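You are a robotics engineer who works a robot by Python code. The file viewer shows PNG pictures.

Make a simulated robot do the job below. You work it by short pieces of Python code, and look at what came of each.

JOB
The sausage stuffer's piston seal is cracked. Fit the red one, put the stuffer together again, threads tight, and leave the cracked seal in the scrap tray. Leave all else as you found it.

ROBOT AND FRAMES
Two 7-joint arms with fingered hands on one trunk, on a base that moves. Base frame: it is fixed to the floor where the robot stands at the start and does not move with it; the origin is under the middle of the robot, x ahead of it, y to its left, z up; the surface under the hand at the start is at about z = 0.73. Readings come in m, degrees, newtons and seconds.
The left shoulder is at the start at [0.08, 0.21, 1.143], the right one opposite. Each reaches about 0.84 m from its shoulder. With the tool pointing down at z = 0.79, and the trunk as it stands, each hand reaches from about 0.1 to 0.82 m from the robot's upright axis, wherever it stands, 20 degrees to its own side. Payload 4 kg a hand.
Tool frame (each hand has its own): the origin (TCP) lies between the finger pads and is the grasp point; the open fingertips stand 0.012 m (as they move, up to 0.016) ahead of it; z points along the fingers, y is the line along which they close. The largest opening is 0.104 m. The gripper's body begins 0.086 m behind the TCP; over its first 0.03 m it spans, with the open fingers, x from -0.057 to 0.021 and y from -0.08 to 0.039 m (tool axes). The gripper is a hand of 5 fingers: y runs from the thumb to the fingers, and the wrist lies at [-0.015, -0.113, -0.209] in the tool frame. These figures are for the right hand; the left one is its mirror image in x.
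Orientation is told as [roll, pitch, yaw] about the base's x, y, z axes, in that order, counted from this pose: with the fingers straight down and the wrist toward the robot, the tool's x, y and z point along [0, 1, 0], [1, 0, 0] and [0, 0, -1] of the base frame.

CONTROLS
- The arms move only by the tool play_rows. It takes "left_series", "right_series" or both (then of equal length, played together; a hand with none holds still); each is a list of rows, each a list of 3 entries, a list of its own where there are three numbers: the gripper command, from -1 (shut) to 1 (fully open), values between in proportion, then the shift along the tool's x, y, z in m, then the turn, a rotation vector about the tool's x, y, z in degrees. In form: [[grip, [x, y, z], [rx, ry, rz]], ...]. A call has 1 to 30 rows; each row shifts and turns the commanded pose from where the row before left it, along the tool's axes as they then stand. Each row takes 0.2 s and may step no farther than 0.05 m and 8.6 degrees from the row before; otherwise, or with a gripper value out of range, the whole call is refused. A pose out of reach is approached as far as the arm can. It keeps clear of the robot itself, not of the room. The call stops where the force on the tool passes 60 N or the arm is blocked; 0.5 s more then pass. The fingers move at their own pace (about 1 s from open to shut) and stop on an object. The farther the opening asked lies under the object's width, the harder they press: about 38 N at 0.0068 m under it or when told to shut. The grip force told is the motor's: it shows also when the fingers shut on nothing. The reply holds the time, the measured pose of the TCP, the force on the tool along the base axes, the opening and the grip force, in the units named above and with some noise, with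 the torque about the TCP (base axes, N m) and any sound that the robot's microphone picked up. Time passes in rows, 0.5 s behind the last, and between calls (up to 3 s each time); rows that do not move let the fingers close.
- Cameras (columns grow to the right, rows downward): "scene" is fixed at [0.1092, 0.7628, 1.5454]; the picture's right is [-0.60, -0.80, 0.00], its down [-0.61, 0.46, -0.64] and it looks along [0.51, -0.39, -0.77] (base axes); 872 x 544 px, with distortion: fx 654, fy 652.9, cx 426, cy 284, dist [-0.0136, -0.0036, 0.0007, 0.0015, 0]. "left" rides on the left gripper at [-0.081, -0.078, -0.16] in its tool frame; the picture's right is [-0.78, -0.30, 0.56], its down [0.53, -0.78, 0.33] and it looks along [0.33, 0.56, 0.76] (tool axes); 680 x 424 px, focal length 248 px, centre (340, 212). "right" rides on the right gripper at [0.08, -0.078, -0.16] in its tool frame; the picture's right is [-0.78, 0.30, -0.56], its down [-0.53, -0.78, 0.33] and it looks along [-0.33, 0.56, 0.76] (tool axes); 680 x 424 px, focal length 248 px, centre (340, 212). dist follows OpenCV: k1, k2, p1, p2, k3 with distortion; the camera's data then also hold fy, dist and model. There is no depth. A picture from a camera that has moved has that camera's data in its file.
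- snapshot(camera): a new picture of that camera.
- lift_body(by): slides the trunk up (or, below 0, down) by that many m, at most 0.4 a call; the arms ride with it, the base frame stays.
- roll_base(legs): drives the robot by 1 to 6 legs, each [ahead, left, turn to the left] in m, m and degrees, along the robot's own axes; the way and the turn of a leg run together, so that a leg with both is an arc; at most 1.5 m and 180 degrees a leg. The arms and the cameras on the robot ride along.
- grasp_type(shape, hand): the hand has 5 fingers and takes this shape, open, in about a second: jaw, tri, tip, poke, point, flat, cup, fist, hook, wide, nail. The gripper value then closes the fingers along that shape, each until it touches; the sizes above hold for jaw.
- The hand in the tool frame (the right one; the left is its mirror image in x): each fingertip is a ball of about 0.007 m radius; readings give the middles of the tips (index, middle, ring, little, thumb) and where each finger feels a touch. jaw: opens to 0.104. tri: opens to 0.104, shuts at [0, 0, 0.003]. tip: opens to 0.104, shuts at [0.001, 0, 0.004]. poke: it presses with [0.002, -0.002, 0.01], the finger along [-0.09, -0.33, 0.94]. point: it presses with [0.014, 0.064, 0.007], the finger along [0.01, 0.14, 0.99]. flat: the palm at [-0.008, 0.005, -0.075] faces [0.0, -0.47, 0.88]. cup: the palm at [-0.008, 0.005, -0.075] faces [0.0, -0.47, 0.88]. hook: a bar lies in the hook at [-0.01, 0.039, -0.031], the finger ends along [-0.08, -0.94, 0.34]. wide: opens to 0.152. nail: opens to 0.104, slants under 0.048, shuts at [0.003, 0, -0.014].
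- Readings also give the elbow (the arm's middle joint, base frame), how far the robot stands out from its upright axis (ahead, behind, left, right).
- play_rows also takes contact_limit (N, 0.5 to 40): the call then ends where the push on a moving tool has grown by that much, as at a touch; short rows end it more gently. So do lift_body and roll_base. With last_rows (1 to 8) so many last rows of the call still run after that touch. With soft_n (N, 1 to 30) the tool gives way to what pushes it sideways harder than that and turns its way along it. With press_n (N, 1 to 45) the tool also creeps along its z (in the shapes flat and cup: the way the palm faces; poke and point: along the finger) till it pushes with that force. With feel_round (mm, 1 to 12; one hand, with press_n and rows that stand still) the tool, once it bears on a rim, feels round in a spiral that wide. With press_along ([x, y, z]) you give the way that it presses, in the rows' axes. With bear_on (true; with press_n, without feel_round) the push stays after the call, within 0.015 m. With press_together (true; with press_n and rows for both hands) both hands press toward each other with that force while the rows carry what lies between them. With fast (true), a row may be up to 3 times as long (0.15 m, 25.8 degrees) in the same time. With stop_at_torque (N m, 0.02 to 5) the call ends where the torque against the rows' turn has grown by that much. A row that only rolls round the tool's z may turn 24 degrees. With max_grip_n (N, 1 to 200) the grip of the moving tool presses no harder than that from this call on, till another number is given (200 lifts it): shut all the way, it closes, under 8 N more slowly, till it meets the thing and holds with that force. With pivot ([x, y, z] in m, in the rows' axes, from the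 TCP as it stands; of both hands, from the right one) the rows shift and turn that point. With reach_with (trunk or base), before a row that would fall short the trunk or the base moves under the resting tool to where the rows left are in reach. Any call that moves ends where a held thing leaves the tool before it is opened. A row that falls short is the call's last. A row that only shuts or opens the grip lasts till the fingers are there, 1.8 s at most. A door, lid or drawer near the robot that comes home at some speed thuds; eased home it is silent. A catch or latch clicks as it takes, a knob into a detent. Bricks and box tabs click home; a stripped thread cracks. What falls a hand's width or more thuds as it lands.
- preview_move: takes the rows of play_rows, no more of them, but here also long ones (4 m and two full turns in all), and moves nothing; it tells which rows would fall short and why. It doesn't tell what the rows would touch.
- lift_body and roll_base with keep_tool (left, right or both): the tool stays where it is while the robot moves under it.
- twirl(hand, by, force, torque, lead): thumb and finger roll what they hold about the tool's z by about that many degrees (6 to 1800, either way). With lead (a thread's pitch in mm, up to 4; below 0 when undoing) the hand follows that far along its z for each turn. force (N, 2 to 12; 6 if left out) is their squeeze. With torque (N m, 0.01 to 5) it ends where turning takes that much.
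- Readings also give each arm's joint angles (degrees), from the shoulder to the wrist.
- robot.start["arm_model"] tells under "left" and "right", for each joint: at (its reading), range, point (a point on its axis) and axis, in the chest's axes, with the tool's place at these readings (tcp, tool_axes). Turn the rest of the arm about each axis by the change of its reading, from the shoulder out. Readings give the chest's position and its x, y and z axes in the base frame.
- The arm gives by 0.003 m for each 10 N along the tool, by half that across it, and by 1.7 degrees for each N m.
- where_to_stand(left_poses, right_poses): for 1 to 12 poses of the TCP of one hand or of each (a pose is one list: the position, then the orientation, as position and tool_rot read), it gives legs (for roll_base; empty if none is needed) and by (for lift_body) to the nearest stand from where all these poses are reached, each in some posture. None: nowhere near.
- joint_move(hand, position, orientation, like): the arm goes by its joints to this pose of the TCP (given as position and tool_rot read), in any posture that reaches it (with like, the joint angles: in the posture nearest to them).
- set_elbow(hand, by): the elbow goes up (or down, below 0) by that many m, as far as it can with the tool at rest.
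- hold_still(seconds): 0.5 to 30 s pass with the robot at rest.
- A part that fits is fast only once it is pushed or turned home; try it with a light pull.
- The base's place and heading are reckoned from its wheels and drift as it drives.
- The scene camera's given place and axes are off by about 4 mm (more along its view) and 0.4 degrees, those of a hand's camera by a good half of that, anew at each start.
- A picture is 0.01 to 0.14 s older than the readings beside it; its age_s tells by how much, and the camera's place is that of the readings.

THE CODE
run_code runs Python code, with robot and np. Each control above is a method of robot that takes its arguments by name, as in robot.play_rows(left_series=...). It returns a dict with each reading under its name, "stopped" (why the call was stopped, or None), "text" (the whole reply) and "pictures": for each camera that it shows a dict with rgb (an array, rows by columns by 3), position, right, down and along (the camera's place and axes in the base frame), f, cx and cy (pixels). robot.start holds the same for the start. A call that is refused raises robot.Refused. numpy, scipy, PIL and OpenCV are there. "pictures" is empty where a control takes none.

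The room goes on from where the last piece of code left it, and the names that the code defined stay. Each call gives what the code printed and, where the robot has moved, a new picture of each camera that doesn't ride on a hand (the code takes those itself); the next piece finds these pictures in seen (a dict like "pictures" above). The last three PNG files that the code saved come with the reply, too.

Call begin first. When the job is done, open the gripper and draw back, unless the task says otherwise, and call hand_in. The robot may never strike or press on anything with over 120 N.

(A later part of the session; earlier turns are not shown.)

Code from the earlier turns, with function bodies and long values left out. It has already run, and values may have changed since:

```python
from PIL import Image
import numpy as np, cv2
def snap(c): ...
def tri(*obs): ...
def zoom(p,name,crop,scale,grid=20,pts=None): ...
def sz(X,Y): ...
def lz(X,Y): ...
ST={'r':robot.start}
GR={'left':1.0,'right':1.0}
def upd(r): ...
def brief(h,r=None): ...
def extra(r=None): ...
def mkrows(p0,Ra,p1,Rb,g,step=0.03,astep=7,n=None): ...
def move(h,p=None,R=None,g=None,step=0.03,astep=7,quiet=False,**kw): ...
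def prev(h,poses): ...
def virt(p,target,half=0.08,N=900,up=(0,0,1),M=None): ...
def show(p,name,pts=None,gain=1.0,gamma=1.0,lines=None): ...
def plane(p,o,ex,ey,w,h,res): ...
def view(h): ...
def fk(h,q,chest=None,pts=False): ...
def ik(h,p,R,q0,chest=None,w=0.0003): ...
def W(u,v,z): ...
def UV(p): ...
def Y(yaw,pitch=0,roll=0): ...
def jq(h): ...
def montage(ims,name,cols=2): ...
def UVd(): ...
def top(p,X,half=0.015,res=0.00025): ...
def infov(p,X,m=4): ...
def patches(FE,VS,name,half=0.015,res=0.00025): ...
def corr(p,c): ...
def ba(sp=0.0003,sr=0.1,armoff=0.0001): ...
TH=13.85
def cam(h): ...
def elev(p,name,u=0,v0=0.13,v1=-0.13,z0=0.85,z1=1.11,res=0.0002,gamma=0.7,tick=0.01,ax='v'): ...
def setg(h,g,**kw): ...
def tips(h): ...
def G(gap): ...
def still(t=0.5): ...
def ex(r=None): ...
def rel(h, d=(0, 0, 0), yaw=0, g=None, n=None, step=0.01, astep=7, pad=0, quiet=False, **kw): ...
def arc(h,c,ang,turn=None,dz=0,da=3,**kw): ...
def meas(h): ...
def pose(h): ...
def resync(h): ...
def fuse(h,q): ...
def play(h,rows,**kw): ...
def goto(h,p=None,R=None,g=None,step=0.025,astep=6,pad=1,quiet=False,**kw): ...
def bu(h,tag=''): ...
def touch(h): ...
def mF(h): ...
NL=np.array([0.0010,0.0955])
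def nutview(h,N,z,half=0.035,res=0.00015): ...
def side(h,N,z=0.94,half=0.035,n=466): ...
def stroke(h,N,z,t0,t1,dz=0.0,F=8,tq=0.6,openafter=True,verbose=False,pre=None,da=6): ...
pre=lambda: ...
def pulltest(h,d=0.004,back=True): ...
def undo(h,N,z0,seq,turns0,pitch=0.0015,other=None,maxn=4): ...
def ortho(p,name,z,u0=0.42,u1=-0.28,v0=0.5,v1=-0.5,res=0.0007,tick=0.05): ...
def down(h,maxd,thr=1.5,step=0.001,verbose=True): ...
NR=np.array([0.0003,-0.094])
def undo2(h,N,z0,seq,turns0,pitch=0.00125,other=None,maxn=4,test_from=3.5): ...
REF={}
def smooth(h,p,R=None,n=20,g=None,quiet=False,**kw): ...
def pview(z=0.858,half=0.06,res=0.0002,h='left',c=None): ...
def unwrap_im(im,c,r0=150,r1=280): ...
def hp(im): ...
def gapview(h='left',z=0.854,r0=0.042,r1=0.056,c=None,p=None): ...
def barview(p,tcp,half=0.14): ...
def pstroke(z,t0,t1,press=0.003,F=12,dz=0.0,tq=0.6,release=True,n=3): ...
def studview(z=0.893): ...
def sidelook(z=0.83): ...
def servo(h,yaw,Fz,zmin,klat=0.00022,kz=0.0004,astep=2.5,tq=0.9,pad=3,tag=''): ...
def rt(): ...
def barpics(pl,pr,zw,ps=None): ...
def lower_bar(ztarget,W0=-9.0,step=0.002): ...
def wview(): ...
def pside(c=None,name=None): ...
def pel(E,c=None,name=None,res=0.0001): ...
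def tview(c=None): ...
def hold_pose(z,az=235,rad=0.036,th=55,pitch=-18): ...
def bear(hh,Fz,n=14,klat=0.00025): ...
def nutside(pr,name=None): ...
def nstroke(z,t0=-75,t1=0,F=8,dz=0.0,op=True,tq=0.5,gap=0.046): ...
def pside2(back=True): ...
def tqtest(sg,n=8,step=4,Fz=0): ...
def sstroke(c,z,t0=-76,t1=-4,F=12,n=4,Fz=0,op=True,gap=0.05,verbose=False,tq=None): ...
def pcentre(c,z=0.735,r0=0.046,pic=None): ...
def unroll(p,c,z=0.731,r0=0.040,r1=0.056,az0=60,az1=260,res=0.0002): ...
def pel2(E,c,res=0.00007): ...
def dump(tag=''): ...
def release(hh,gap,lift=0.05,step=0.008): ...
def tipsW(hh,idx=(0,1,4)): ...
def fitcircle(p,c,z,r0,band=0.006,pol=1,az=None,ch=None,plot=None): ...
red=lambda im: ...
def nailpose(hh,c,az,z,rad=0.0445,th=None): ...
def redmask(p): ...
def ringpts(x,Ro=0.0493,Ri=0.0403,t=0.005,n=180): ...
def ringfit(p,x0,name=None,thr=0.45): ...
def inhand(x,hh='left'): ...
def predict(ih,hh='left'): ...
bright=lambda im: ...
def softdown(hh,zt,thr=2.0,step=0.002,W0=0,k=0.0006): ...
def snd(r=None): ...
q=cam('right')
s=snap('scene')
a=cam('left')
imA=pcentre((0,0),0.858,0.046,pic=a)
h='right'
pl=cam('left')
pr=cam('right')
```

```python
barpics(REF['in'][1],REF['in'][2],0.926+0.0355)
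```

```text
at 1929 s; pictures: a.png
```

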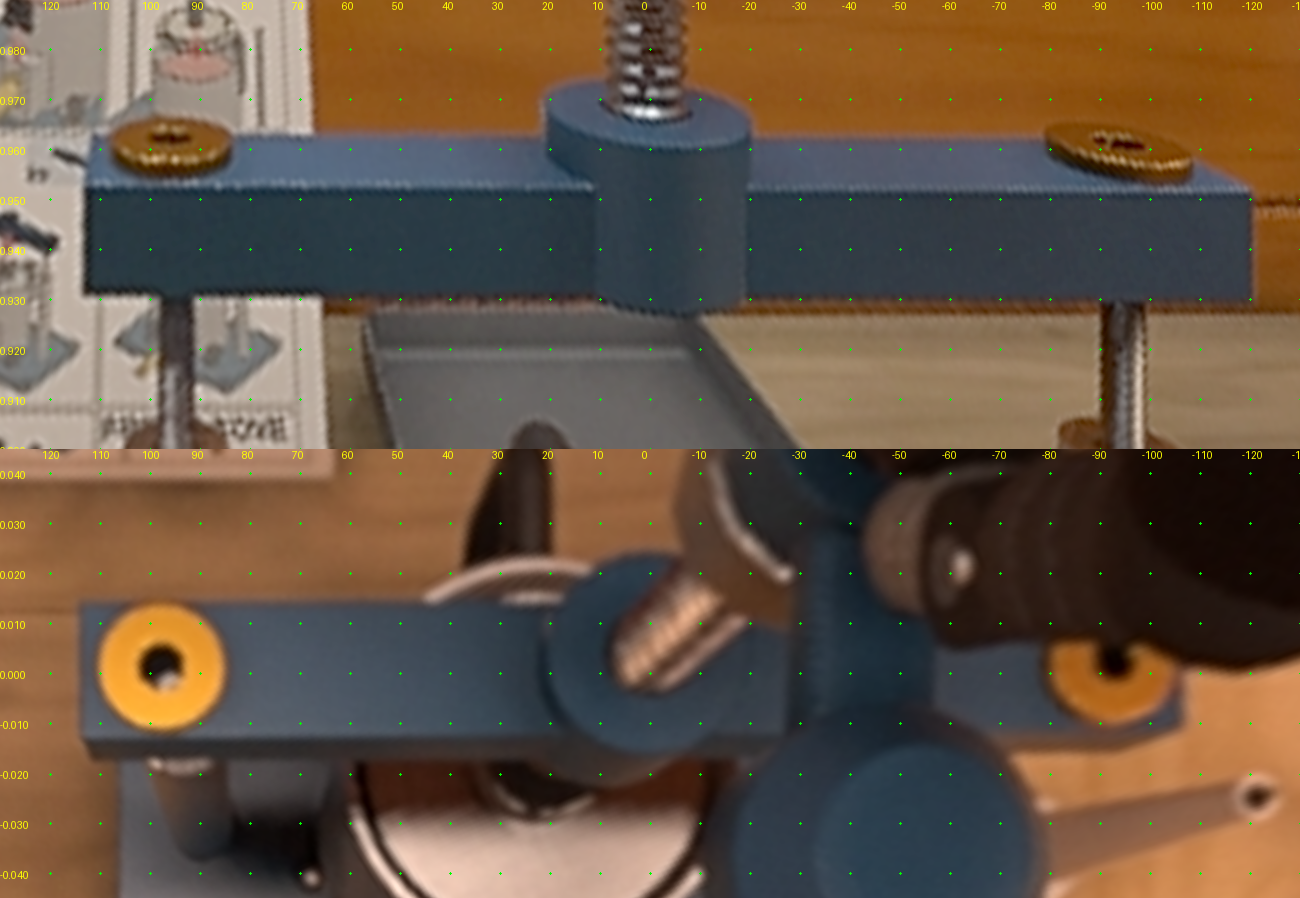

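```python
p0=UV(pose(h)[0])
r=goto(h,W(p0[0]+0.0007,p0[1]+0.0003,1.093),Y(1.9,0,-3.5),astep=1.0,quiet=True,pad=3);dump()
pl=cam('left');pr=cam('right');barpics(pl,pr,0.926+0.045)
ok=lower_bar(1.080)
print(ok);Image.fromarray(elev(cam('left'),None,z0=0.90,z1=0.99)).save('m.png')
```

```text
th 1.6 [0.0019 0.0012 1.0911] F [-0.1  -0.31 -8.57] Mz 0.01 gf 18.5 tips [[8, 17, 5], [-10, 15, 2], [0, -16, 3]] touch [[9, 17, -1], [-8, 13, 6], [0, -16, -2]] R [-0.7, 0.2, -8.3] 0.01 
  z 1.0912 [ 0.31  0.34 -9.44] [0.0, 0.01, 0.02]
  z 1.0895 [ 0.07 -0.17 -8.9 ] [-0.02, -0.01, -0.02]
  z 1.0875 [ 0.19 -0.27 -8.9 ] [-0.01, 0.06, -0.01]
  z 1.0855 [-0.09 -0.11 -8.92] [-0.03, 0.04, 0.04]
  z 1.0836 [-0.18 -0.45 -8.82] [-0.02, 0.02, 0.0]
  z 1.0816 [ 0.37  0.62 -8.56] [-0.02, 0.02, -0.01]
  z 1.0799 [-0.11  0.19 -8.73] [-0.02, -0.02, -0.01]
True
at 1939 s; pictures: scene, a.png, m.png
```

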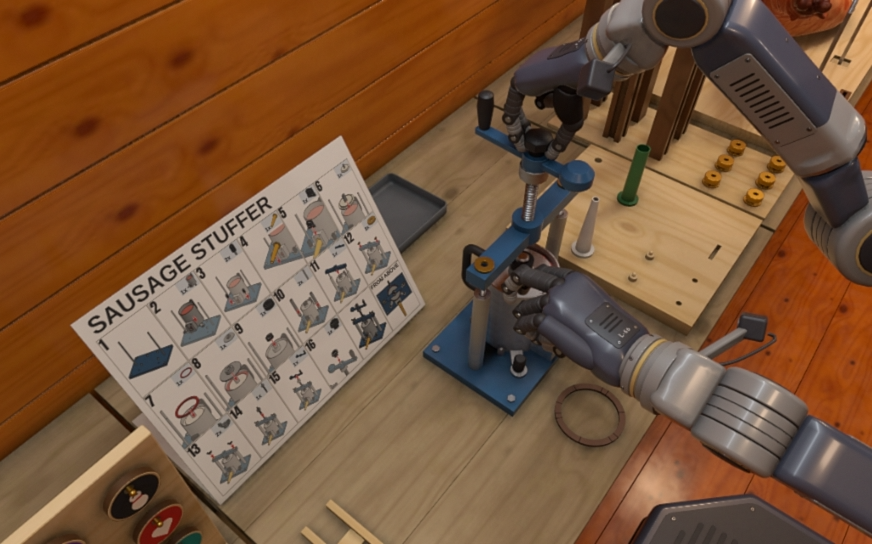

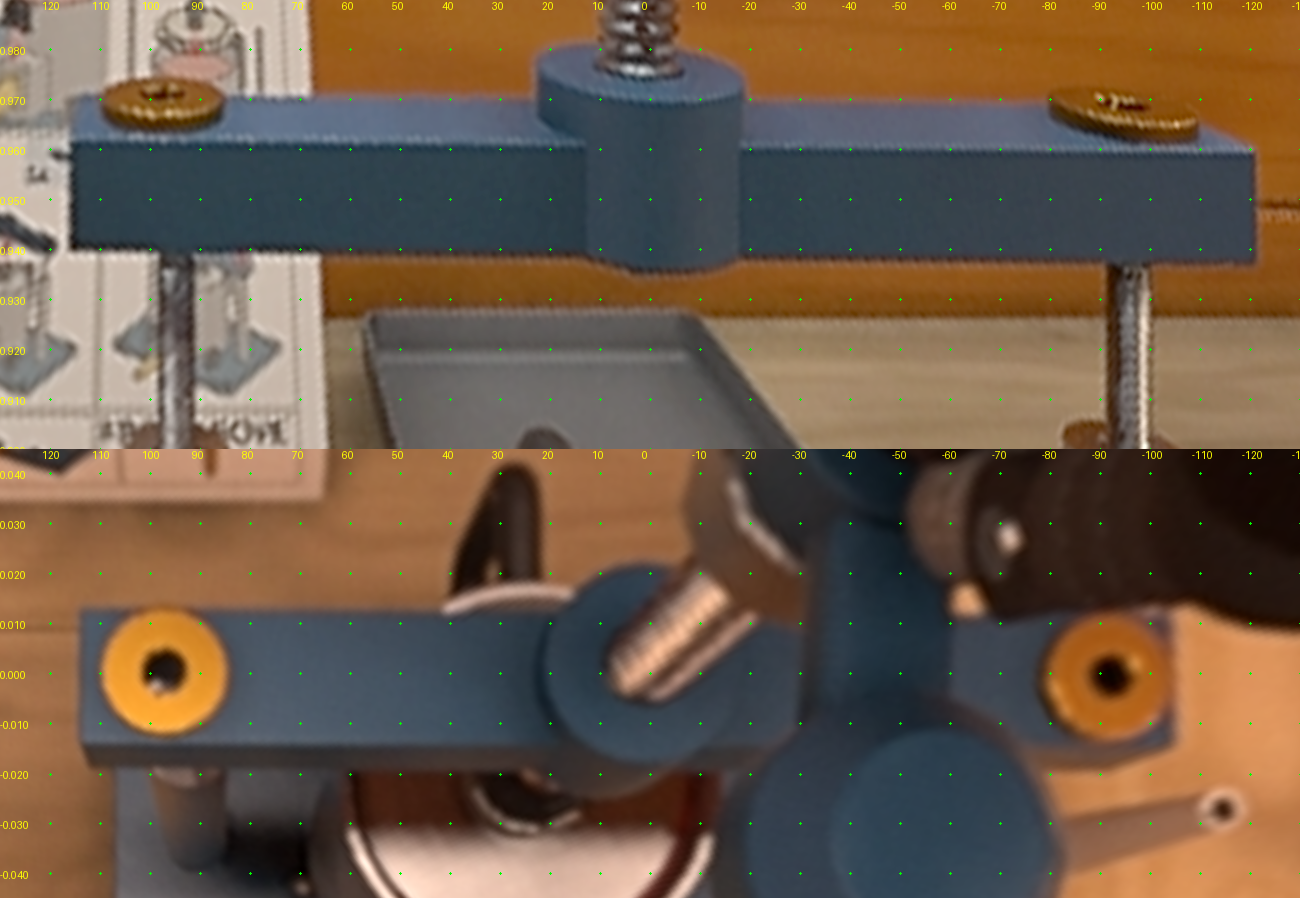

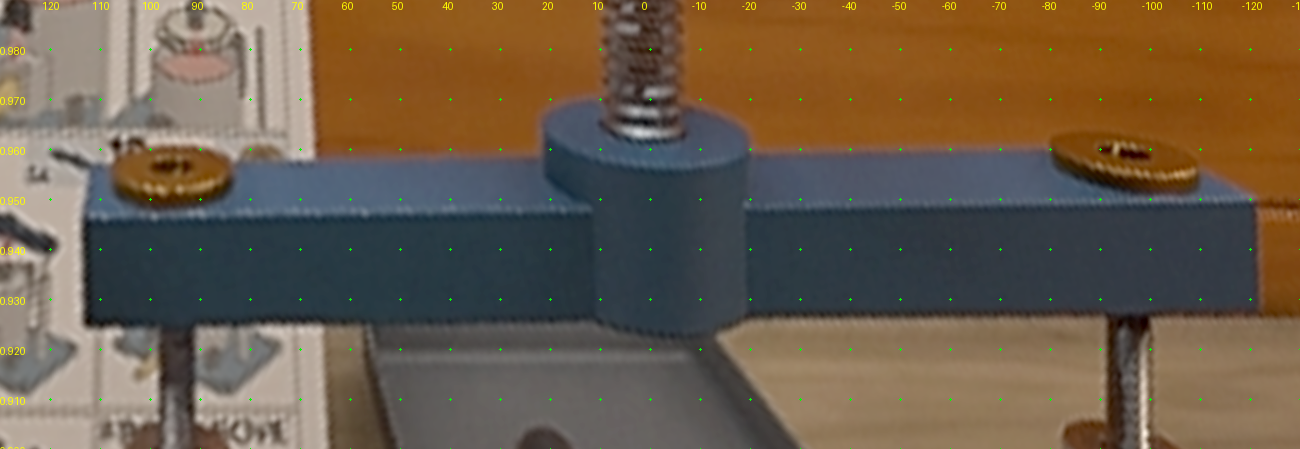

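```python
ims=[]
ok=lower_bar(1.068,step=0.004)
if ok: ok=lower_bar(1.063,step=0.0025);ims.append(wview())
if ok: ok=lower_bar(1.060,step=0.003);ims.append(wview())
if not ims: ims.append(wview())
montage(ims,'m.png',1);print(ok)
```

```text
z 1.0760 [-0.17 -0.01 -9.  ] [0.01, 0.01, 0.01]
  z 1.0720 [ 0.16 -0.03 -9.06] [-0.03, -0.01, -0.01]
  z 1.0680 [ 0.46 -0.12 -9.16] [-0.04, -0.02, 0.0]
  z 1.0656 [-0.07 -0.85 -8.86] [-0.08, -0.03, 0.01]
  z 1.0630 [-0.   -0.3  -8.73] [-0.06, 0.02, 0.05]
  z 1.0600 [-0.45 -0.29 -8.9 ] [-0.05, -0.03, 0.03]
True
at 1946 s; pictures: scene, m.png
```

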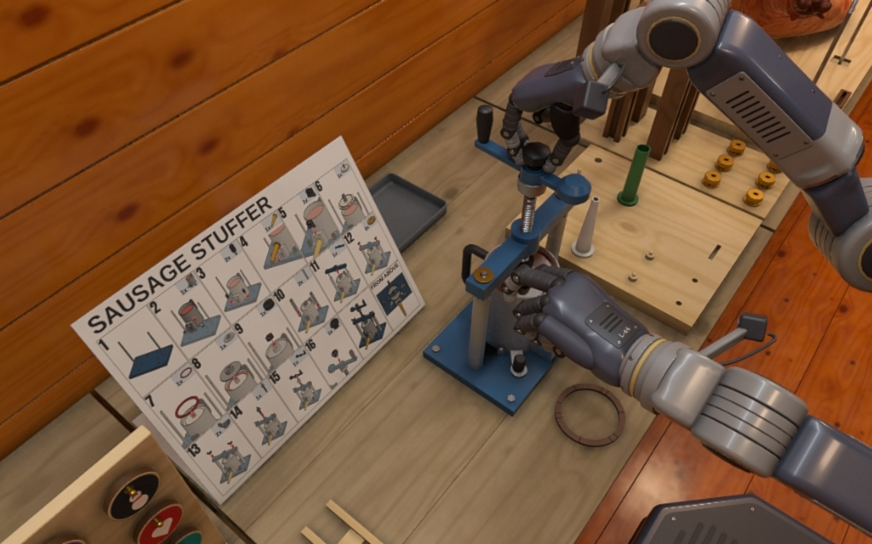

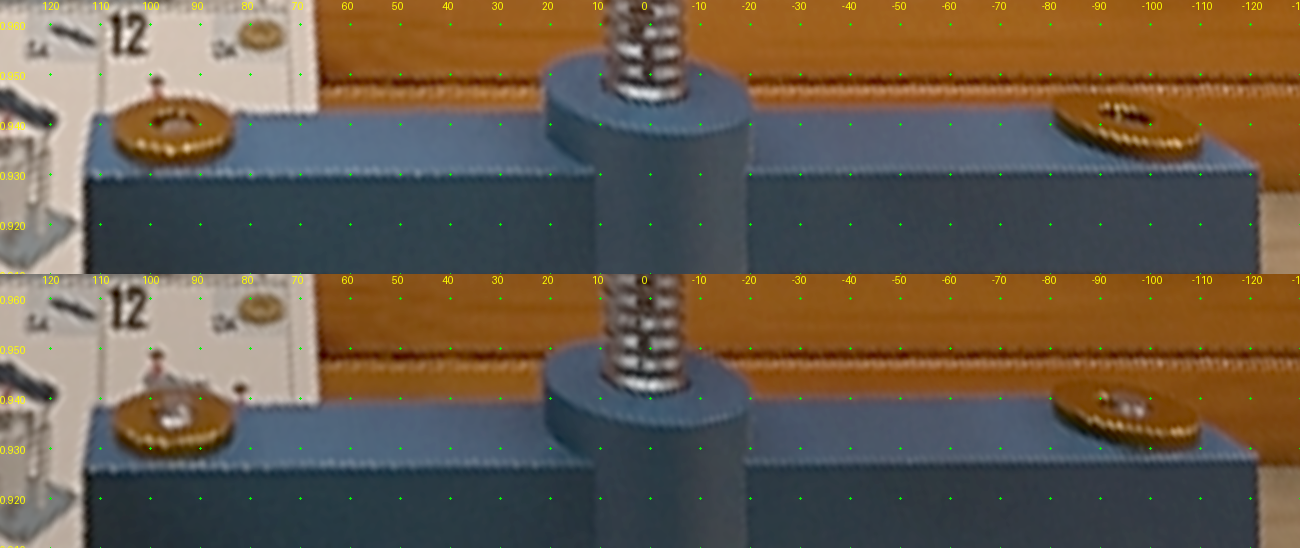

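```python
ok=lower_bar(1.051,step=0.003)
for i in range(10):
    r=rel(h,(0,0,-0.0012),n=1,pad=3,quiet=True);print('%.4f'%pose(h)[0][2],mF(h),r['right_moment'],snd())
    if mF(h)[2]>-1.5 or r['stopped']:break
dump()
setg(h,G(0.044));still(0.5)
r=goto(h,W(0.0005,0.0005,pose(h)[0][2]+0.004),Y(1,0,0),astep=1.5,quiet=True)
release(h,0.044,0.06)
pl=cam('left');elev(pl,'e.png',z0=0.85,z1=1.10,res=0.0002)
```

```text
z 1.0570 [-0.4  -0.62 -8.93] [-0.12, 0.01, 0.02]
  z 1.0539 [-0.34 -0.44 -8.38] [-0.11, 0.05, 0.04]
  z 1.0510 [ 0.35 -0.74 -8.61] [-0.12, -0.02, 0.04]
1.0498 [-0.33 -0.29 -8.51] [-0.1, 0.03, 0.02] 
1.0486 [-0.45 -0.78 -8.21] [-0.11, 0.01, 0.05] 
1.0474 [-0.43 -2.47 -5.9 ] [-0.05, -0.01, -0.02] 
1.0463 [-0.48 -2.85 -4.95] [-0.06, 0.0, 0.03] 
1.0452 [-0.11 -2.8  -3.09] [-0.06, -0.01, -0.02] 
1.0442 [-0.43 -3.18 -1.23] [-0.03, -0.02, 0.0] 
 th 1.5 [ 0.0002 -0.0006  1.0452] F [-0.43 -3.18 -1.23] Mz 0.0 gf 18.2 tips [[9, 16, 3], [-9, 14, 2], [0, -16, 2]] touch [[9, 17, -2], [-6, 12, 5], [0, -15, -2]] R [0.6, -2.8, -1.3] 0.0
at 1962 s; pictures: scene, e.png
```

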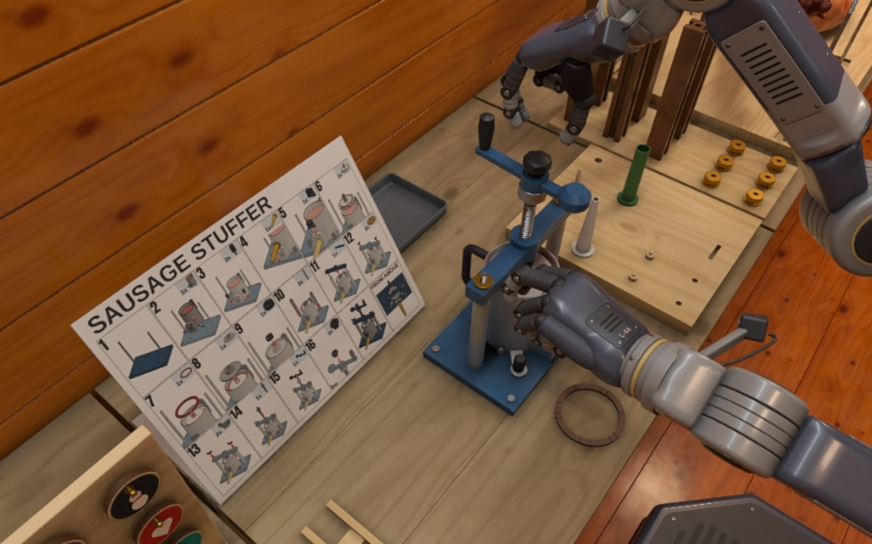

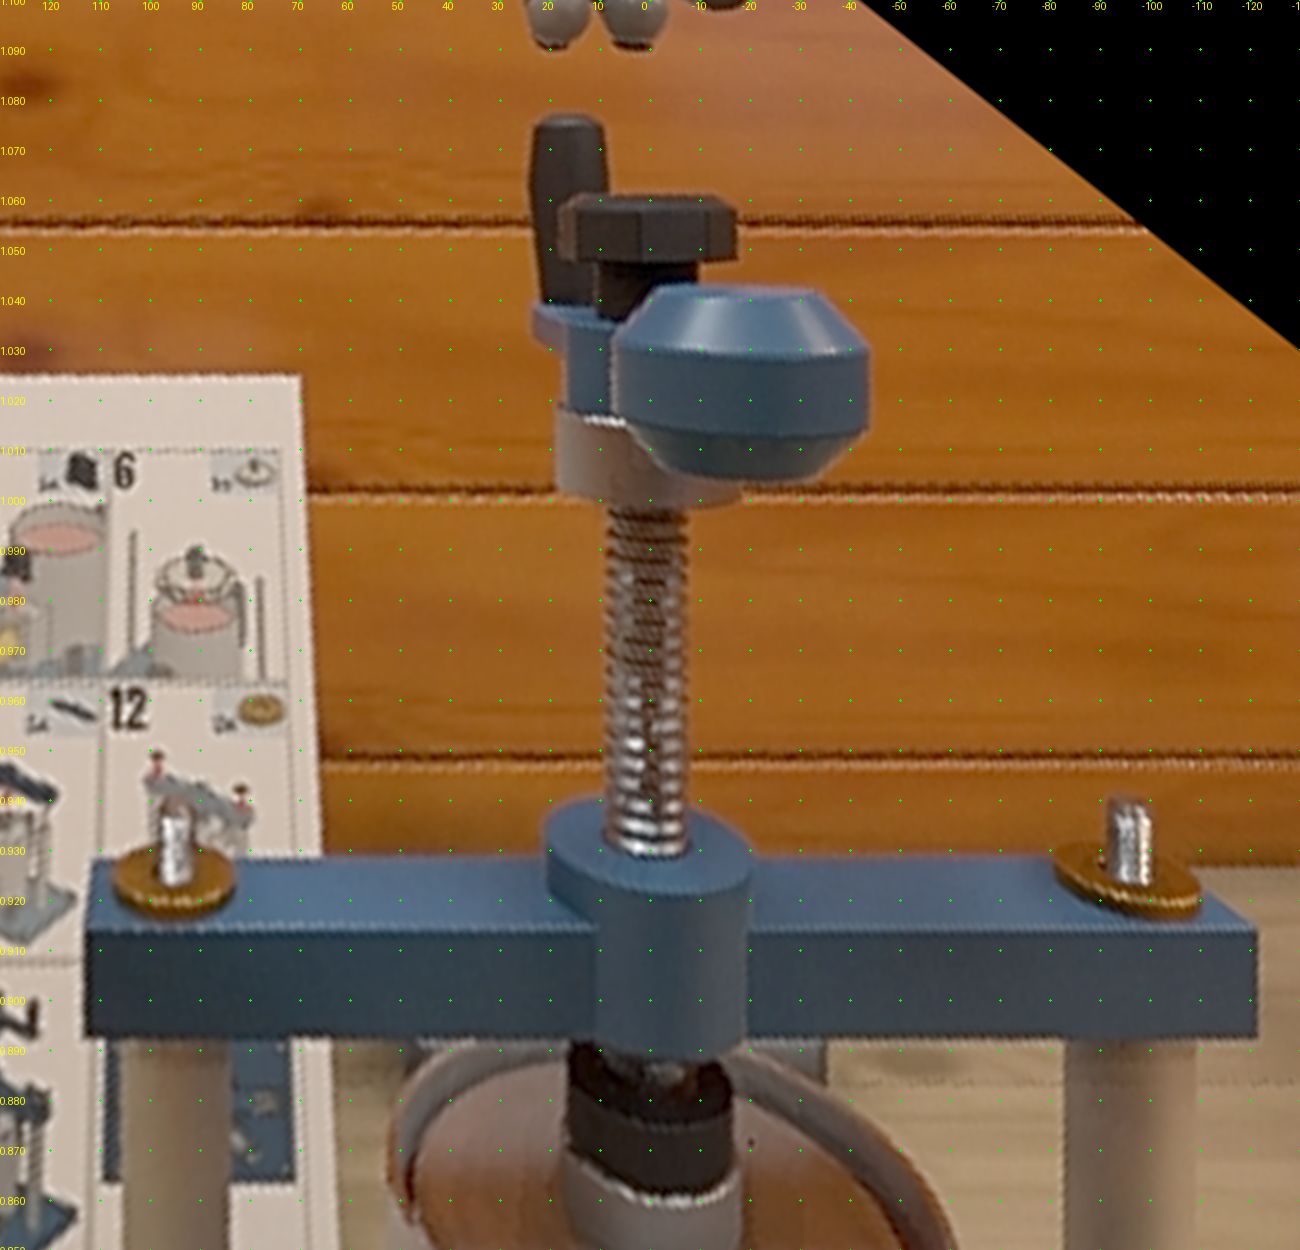

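```python
goto('right',W(-0.10,-0.16,1.11),Y(0),quiet=True)
goto('left',W(-0.13,0.28,0.92),Y(0),quiet=True)
upd(robot.grasp_type(shape='tip',hand='right'));GR['right']=1
upd(robot.grasp_type(shape='tip',hand='left'));GR['left']=1;resync('left');resync('right')
goto('right',W(-0.13,-0.15,0.96),Y(8,-30),g=G(0.03),quiet=True)
goto('right',W(-0.08,-0.12,0.915),Y(8,-42),quiet=True,contact_limit=5)
h='left';WL=np.array([-0.152,0.350])
goto(h,W(*WL,0.80),Y(0),g=G(0.04),quiet=True)
goto(h,W(*WL,0.765),Y(0),quiet=True)
a=cam('left');print(NL,NR)
montage([nutview(h,WL,0.732),nutview(h,WL,0.720),side('right',NL)],'m.png',3);tips(h)
```

```text
[0.001  0.0955] [ 0.0003 -0.094 ]
  tips [[-0.0005, 0.0269, 0.0042], [0.0094, -0.0026, -0.0467], [0.0256, -0.007, -0.0561], [0.0364, -0.0083, -0.0621], [-0.0002, -0.0274, 0.0031]] gap 0.0388
at 1977 s; pictures: scene, m.png
```

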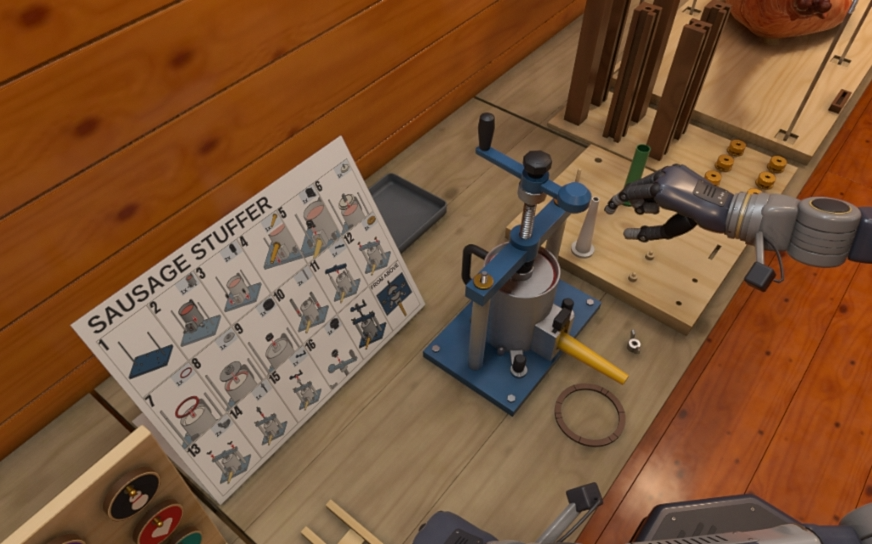

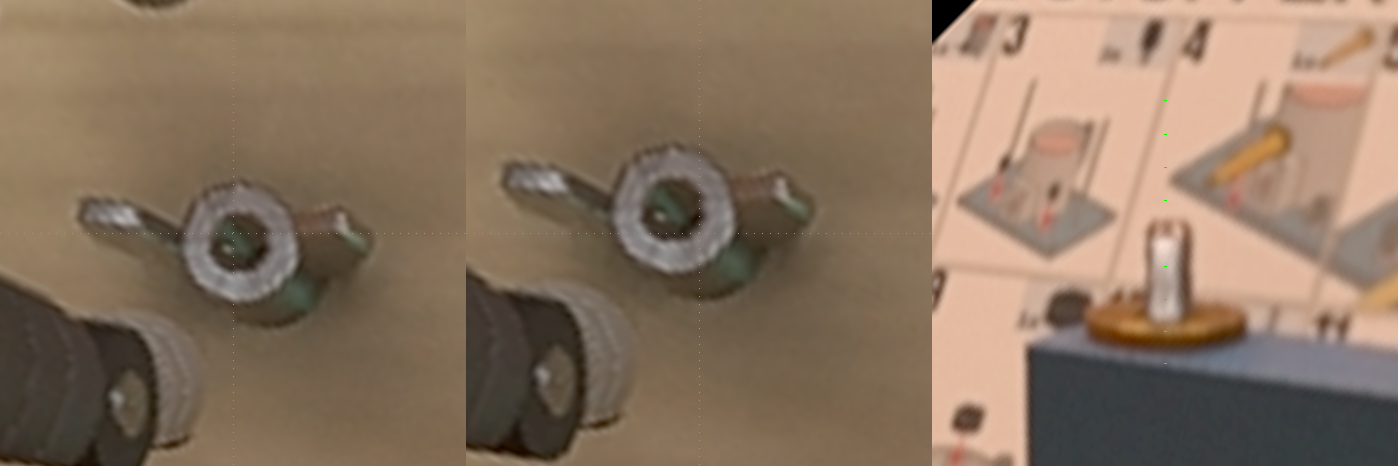

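```python
WL=np.array([-0.153,0.3484])
goto(h,W(*WL,0.74),Y(-3),g=G(0.032),quiet=True,contact_limit=3)
goto(h,W(*WL,0.7322),Y(-3),quiet=True,contact_limit=2)
def dump2(tag=''):
    r=ST['r'];print(tag,'th %.1f'%(r[h+'_tool_rot'][2]-TH),UV(meas(h)[0]),'F',mF(h) if h+'_mean force' in r else '','M',r[h+'_moment'],'gap',r[h+'_finger_gap'],'gf',r[h+'_gripper_force'],'tips',[np.round(np.array(r[h+'_fingertips'][i])*1000,0).astype(int).tolist() for i in (0,4)],'touch',[None if t is None else np.round(np.array(t)*1000,0).astype(int).tolist() for t in [(touch(h) or [None]*5)[i] for i in (0,4)]],snd(),r['stopped'] or '')
dump2()
setg(h,-1,max_grip_n=7);still(0.6);dump2()
r=rel(h,(0,0,0.012),step=0.004,pad=2,quiet=True);dump2()
im0=nutview(h,WL,meas(h)[0][2])
r=smooth(h,W(-0.10,0.22,0.975),Y(-3),n=14,quiet=True);assert not r['stopped']
r=smooth(h,W(*NL,0.972),Y(-3),n=10,quiet=True);assert not r['stopped']
r=goto(h,W(*NL,0.957),Y(-3),step=0.005,quiet=True,pad=2);dump2()
montage([im0,nutview(h,NL,meas(h)[0][2]),nutview(h,NL,0.926),side('right',NL,0.945,0.025),side('left',NL,0.945,0.025),virt(snap('scene'),W(*NL,0.945),0.025,466)['rgb']],'m.png',3)
```

```text
th -3.2 [-0.1543  0.3483  0.7333] F  M [0.02, 0.0, -0.04] gap 0.0332 gf 0.0 tips [[0, 23, 4], [0, -24, 3]] touch [None, None]  
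 th -3.0 [-0.1542  0.3483  0.7336] F [-0.26 -0.06 -0.38] M [0.01, 0.0, 0.02] gap 0.0119 gf 7.2 tips [[0, 14, 4], [0, -12, 3]] touch [[2, 9, 4], [2, -6, 3]]  
 th -3.0 [-0.1542  0.3484  0.7443] F [ 0.12 -0.08 -0.15] M [0.02, 0.0, 0.0] gap 0.0121 gf 6.9 tips [[0, 14, 4], [1, -11, 3]] touch [[3, 10, 3], [2, -6, 3]]  
 th -3.0 [-0.0001  0.0964  0.9573] F [-0.04  0.1  -0.09] M [-0.04, -0.01, 0.0] gap 0.0113 gf 7.0 tips [[0, 14, 4], [0, -11, 4]] touch [[1, 8, 4], [1, -6, 3]]
at 1990 s; pictures: scene, m.png
```

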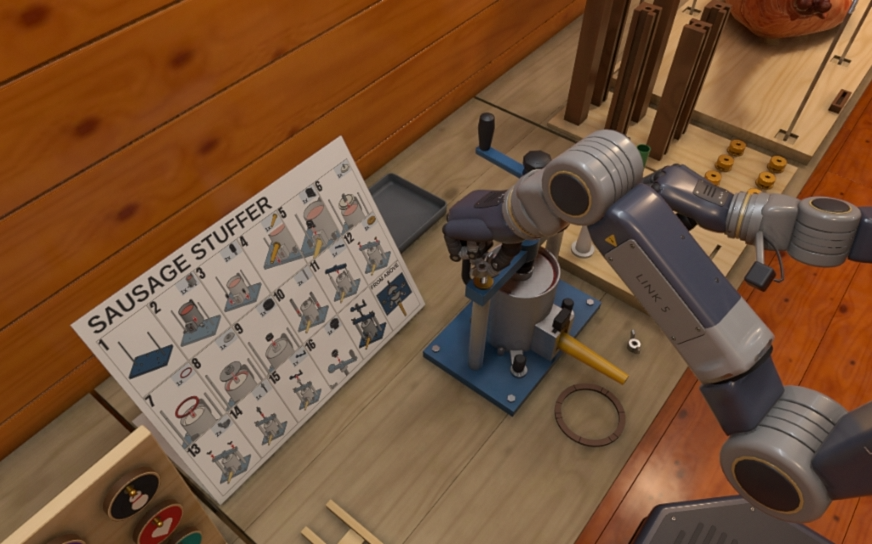

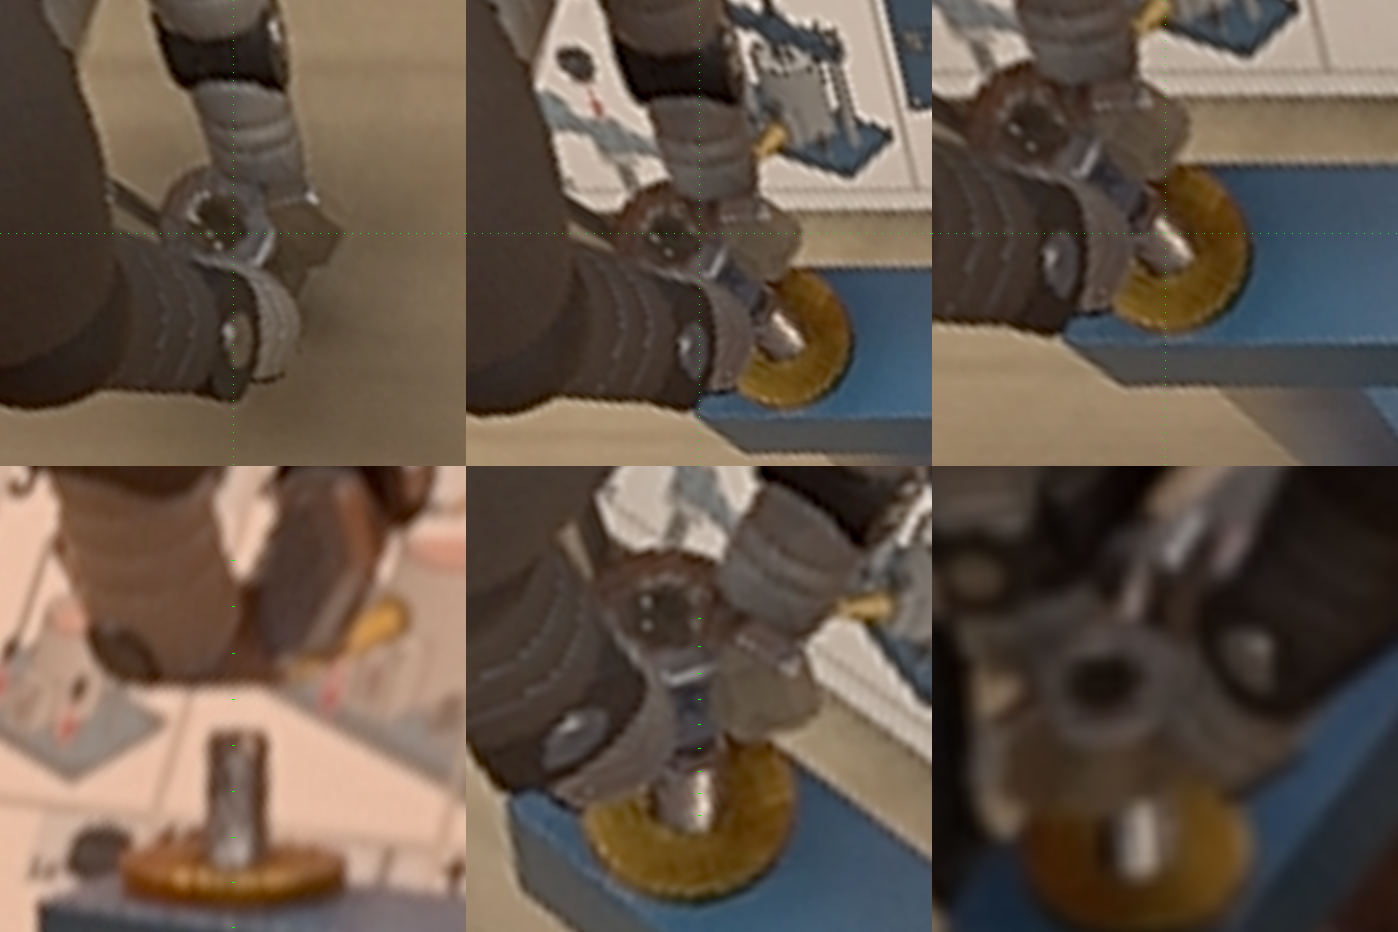

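```python
r=rel(h,(-0.001,-0.0038,-0.002),n=2,pad=2,quiet=True);dump2()
def wn_views(h,N,o,name='m.png'):
    z=meas(h)[0][2]
    montage([nutview(h,N,z-0.001,0.022,0.000075),side(o,N,0.945,0.022,586),side(h,N,0.945,0.022,586)],name,3)
wn_views(h,NL,'right')
```

```text
th -3.0 [-0.0006  0.0921  0.9562] F [ 0.06 -0.07 -0.06] M [-0.03, -0.03, 0.0] gap 0.0113 gf 7.2 tips [[0, 14, 4], [0, -11, 4]] touch [[0, 8, 4], [2, -7, 3]]
at 1991 s; pictures: scene, m.png
```

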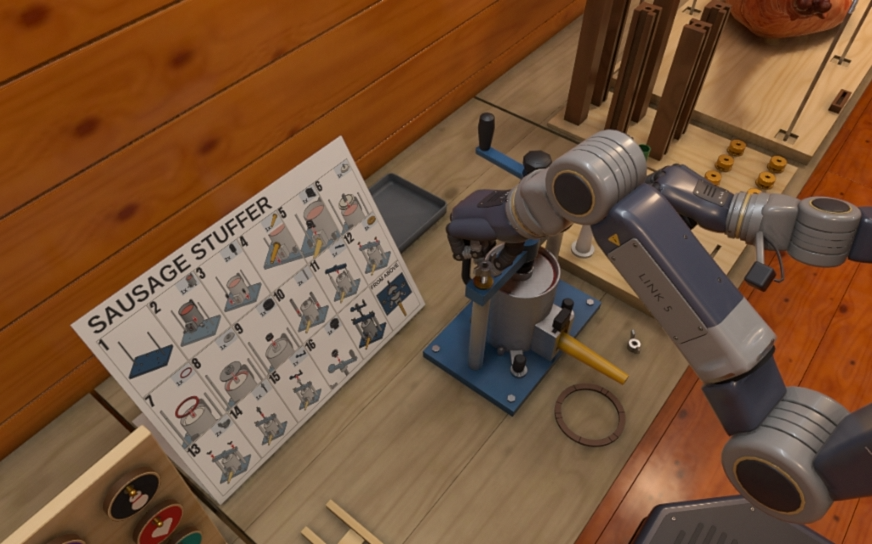

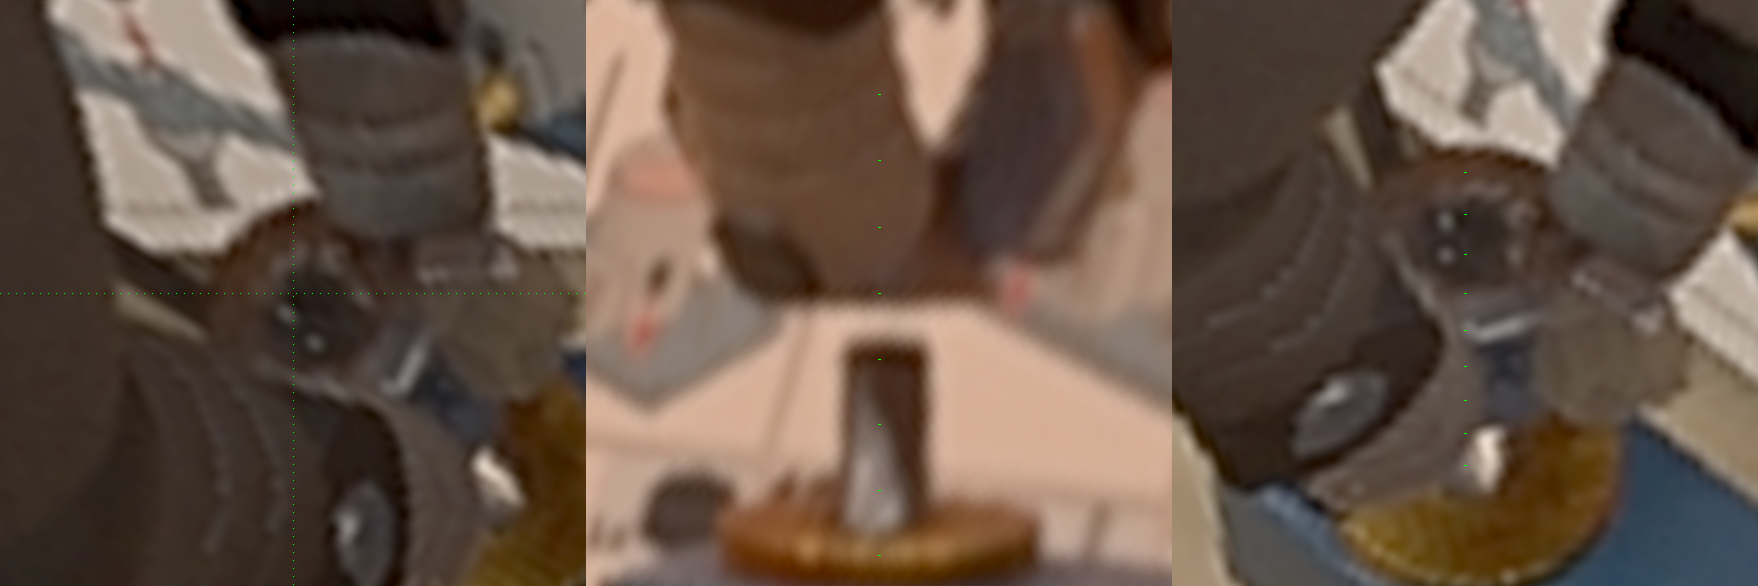

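```python
ok=softdown(h,0.939,W0=0,thr=1.0,step=0.001);dump2()
wn_views(h,NL,'right')
```

```text
[-0.0007  0.0921  0.9548] [ 0.06  0.34 -0.23]
   [-0.0006  0.0922  0.9537] [ 0.28  0.16 -0.45]
   [-0.0007  0.0923  0.9528] [-0.16 -0.1  -0.49]
   [-0.0007  0.092   0.9519] [ 0.47  0.07 -0.24]
   [-0.0008  0.0919  0.9509] [ 0.04 -0.16 -0.46]
   [-0.0008  0.0919  0.9501] [ 0.09  0.13 -0.2 ]
   [-0.001   0.0921  0.949 ] [-0.29 -0.3  -0.35]
   [-0.001   0.0921  0.9482] [ 0.37  0.08 -0.43]
   [-0.001   0.0921  0.9472] [-0.36  0.1   0.01]
   [-0.001   0.0922  0.9463] [ 0.27 -0.19 -0.74]
   [-0.0009  0.0922  0.9453] [-0.76 -0.49  0.05]
   [-0.0013  0.0921  0.9442] [-0.39 -0.57 -0.78]
   [-0.0012  0.0917  0.9433] [ 0.4  -0.57  0.13]
   [-0.0012  0.0914  0.9423] [ 0.63 -0.21  2.01]
 th -3.0 [-0.0011  0.0917  0.9429] F [ 0.63 -0.21  2.01] M [0.03, 0.0, 0.0] gap 0.0113 gf 6.9 tips [[-1, 14, 4], [0, -12, 4]] touch [[1, 9, 4], [2, -7, 2]]
at 2005 s; pictures: scene, m.png
```

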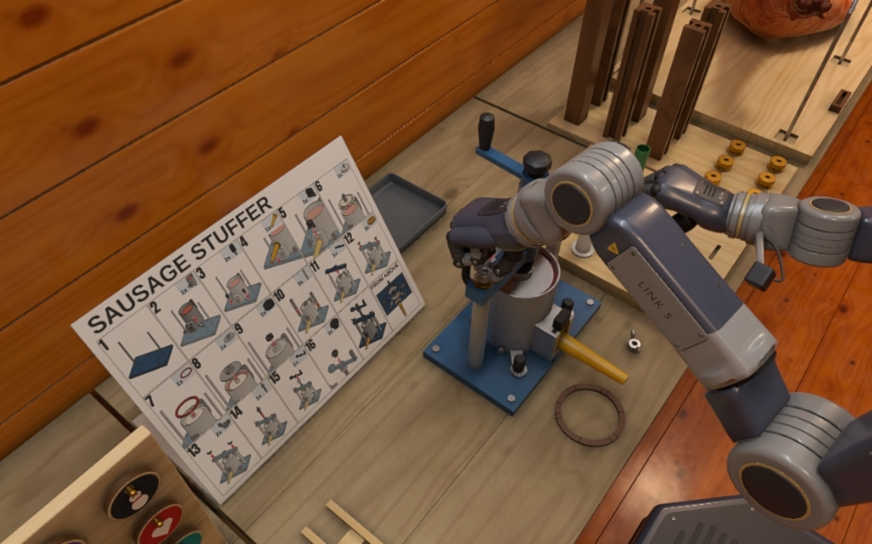

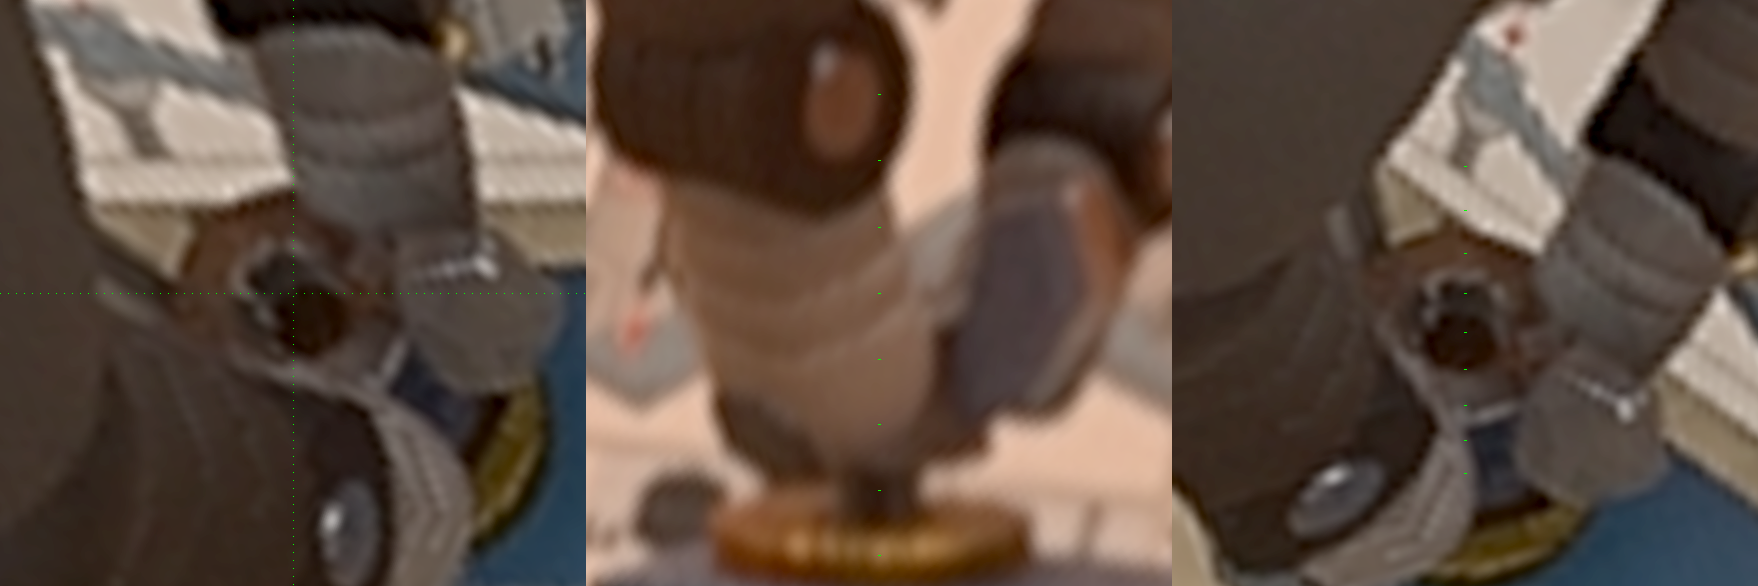

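```python
rel(h,(0,0,0.0008),n=1,pad=2,quiet=True)
setg(h,G(0.052));still(0.6)
goto(h,W(*NL,0.9425),Y(0),quiet=True,pad=2);goto(h,W(*NL,0.9425),Y(25),astep=8,quiet=True)
ims=[nutview(h,NL,0.946),side('right',NL)]
def cw(h,N,z,t0,t1,dz,F=8,press=0.0,tq=0.2,op=True,da=6):
    goto(h,W(*N,z),Y(t0),g=G(0.052),astep=8,quiet=True)
    setg(h,G(0.028));setg(h,-1,max_grip_n=F);g0=ST['r'][h+'_finger_gap']
    if g0>0.019 or g0<0.007: print('odd gap',g0,touch(h));return None
    if press: rel(h,(0,0,-press),n=1,pad=2,quiet=True);print('   pressed',mF(h))
    r=rel(h,(0,0,dz),yaw=t1-t0,astep=da,stop_at_torque=tq,quiet=True,pad=3)
    dump2('%d>%d g0 %.4f'%(t0,t1,g0))
    if op and not r['stopped']: setg(h,G(0.052))
    return r
r=cw(h,NL,0.9425,25,-115,-0.0005,press=0.001,op=False)
d=pulltest(h,0.002);print('pull',d)
rel(h,(0,0,-0.002),n=2,quiet=True);setg(h,G(0.052))
goto(h,W(*NL,0.942),Y(25),astep=8,quiet=True)
ims+=[nutview(h,NL,0.946),side('right',NL)]
montage(ims,'m.png',4)
```

```text
pressed [-0.39 -0.18  1.48]
25>-115 g0 0.0094 th -115.2 [0.     0.0951 0.9403] F [-2.96 -1.14  0.27] M [-0.04, 0.03, 0.05] gap 0.0094 gf 8.2 tips [[1, 12, 5], [0, -13, 3]] touch [[-1, 8, 5], [0, -9, 2]]  
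   pull [-2.34 -1.72  1.01] [-1.93 -1.9  -0.01] [[-0.0009, 0.0085, 0.0047], None, None, None, [0.0001, -0.0095, 0.0022]]
pull 1.02
at 2029 s; pictures: scene, m.png
```

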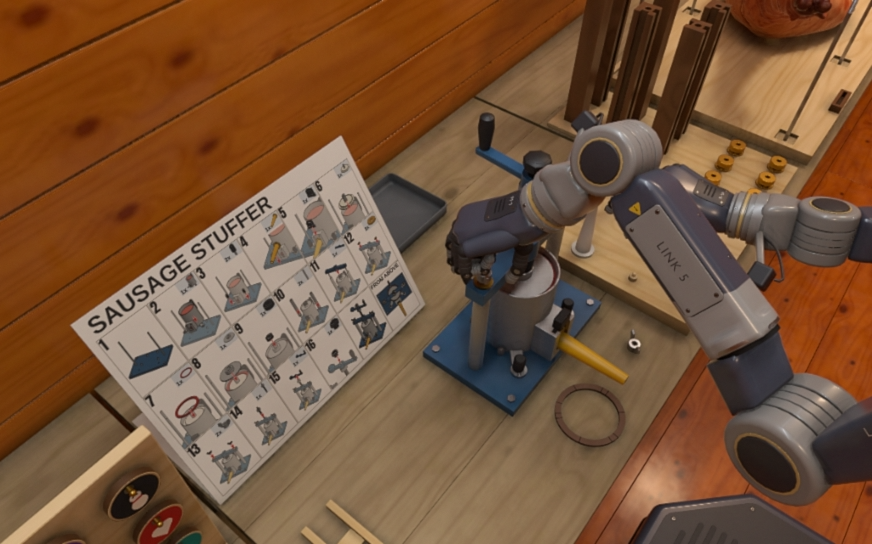

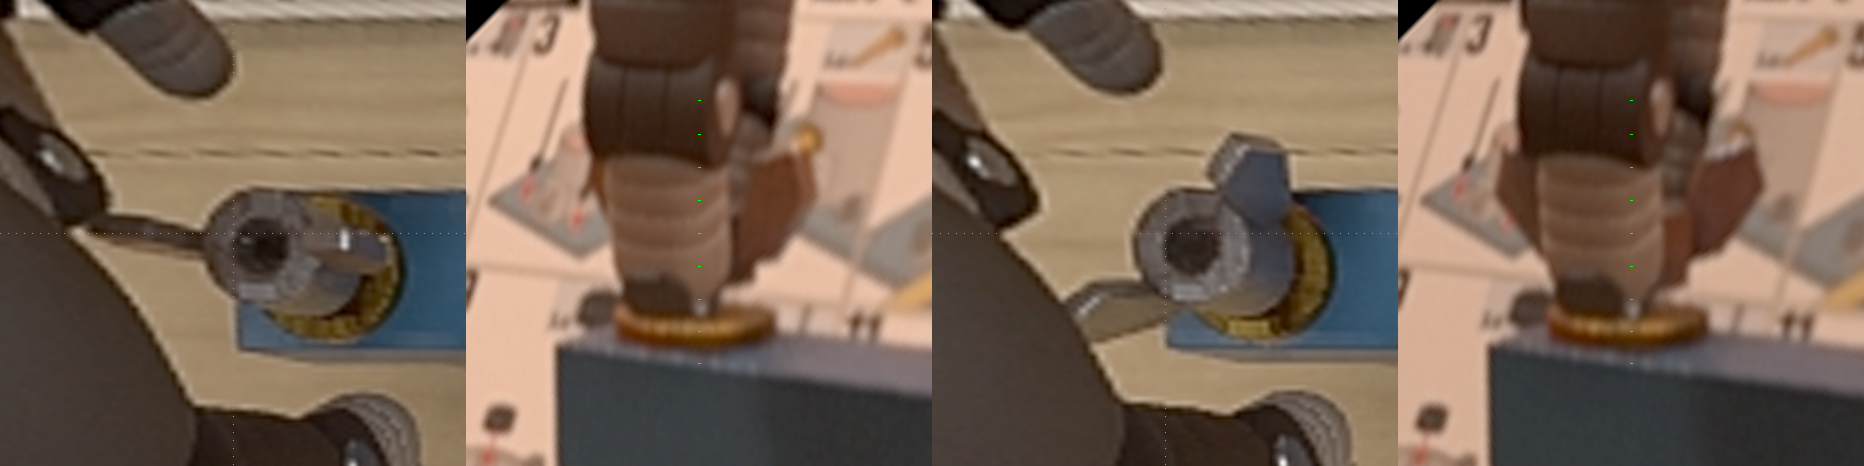

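```python
NL2=np.array([0.0003,0.095]);T=0.38;ims=[]
def zof(T): return 0.9425-T*0.00125
for t0,t1,dT in [(30,-30,0.135),(28,-115,0.365),(30,-30,0.135),(28,-115,0.365)]:
    r=cw(h,NL2,zof(T),t0,t1,-dT*0.00125,press=0.0008,op=False)
    if r is None or r['stopped']:break
    T+=dT
    if T>1.3: print('pull',pulltest(h,0.003));rel(h,(0,0,-0.003),n=2,quiet=True)
    setg(h,G(0.052));goto(h,W(*NL2,zof(T)),Y(28),astep=8,quiet=True)
    ims+=[nutview(h,NL,0.946),side('right',NL)]
montage(ims,'m.png',4);print(T)
```

```text
pressed [ 0.46  0.06 -0.07]
30>-30 g0 0.0158 th -30.0 [0.0009 0.0959 0.9412] F [0.72 0.15 0.91] M [-0.02, -0.02, 0.05] gap 0.0141 gf 7.9 tips [[-1, 13, 4], [-1, -14, 3]] touch [[-2, 7, 4], [-1, -8, 3]]  
   pressed [2.11 0.72 1.1 ]
28>-115 g0 0.0115 th -114.9 [-0.0019  0.0943  0.9416] F [-0.85  0.87  0.14] M [-0.05, 0.04, 0.04] gap 0.0115 gf 3.8 tips [[-1, 13, 4], [0, -14, 3]] touch [[-1, 8, 4], [1, -8, 3]]  
   pressed [0.41 0.67 0.1 ]
30>-30 g0 0.0115 th -30.0 [-0.0002  0.0943  0.9406] F [-1.54  1.79  0.21] M [0.01, 0.04, 0.05] gap 0.0101 gf 8.0 tips [[-1, 13, 5], [-1, -14, 3]] touch [[-1, 8, 4], [-1, -8, 3]]  
   pressed [-1.24 -0.25  0.16]
28>-115 g0 0.0141 th -114.9 [0.002  0.096  0.9404] F [-2.43 -0.17  0.54] M [0.0, 0.02, 0.03] gap 0.0119 gf 7.9 tips [[-1, 14, 3], [-1, -13, 3]] touch [[-1, 9, 4], [0, -9, 3]]  
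   pull [-2.51  0.1   0.26] [-1.61 -0.83 -4.51] [[-0.0014, 0.0091, 0.0045], None, None, None, [-0.0001, -0.0061, 0.0039]]
pull 4.77
1.3800000000000001
at 2087 s; pictures: scene, m.png
```

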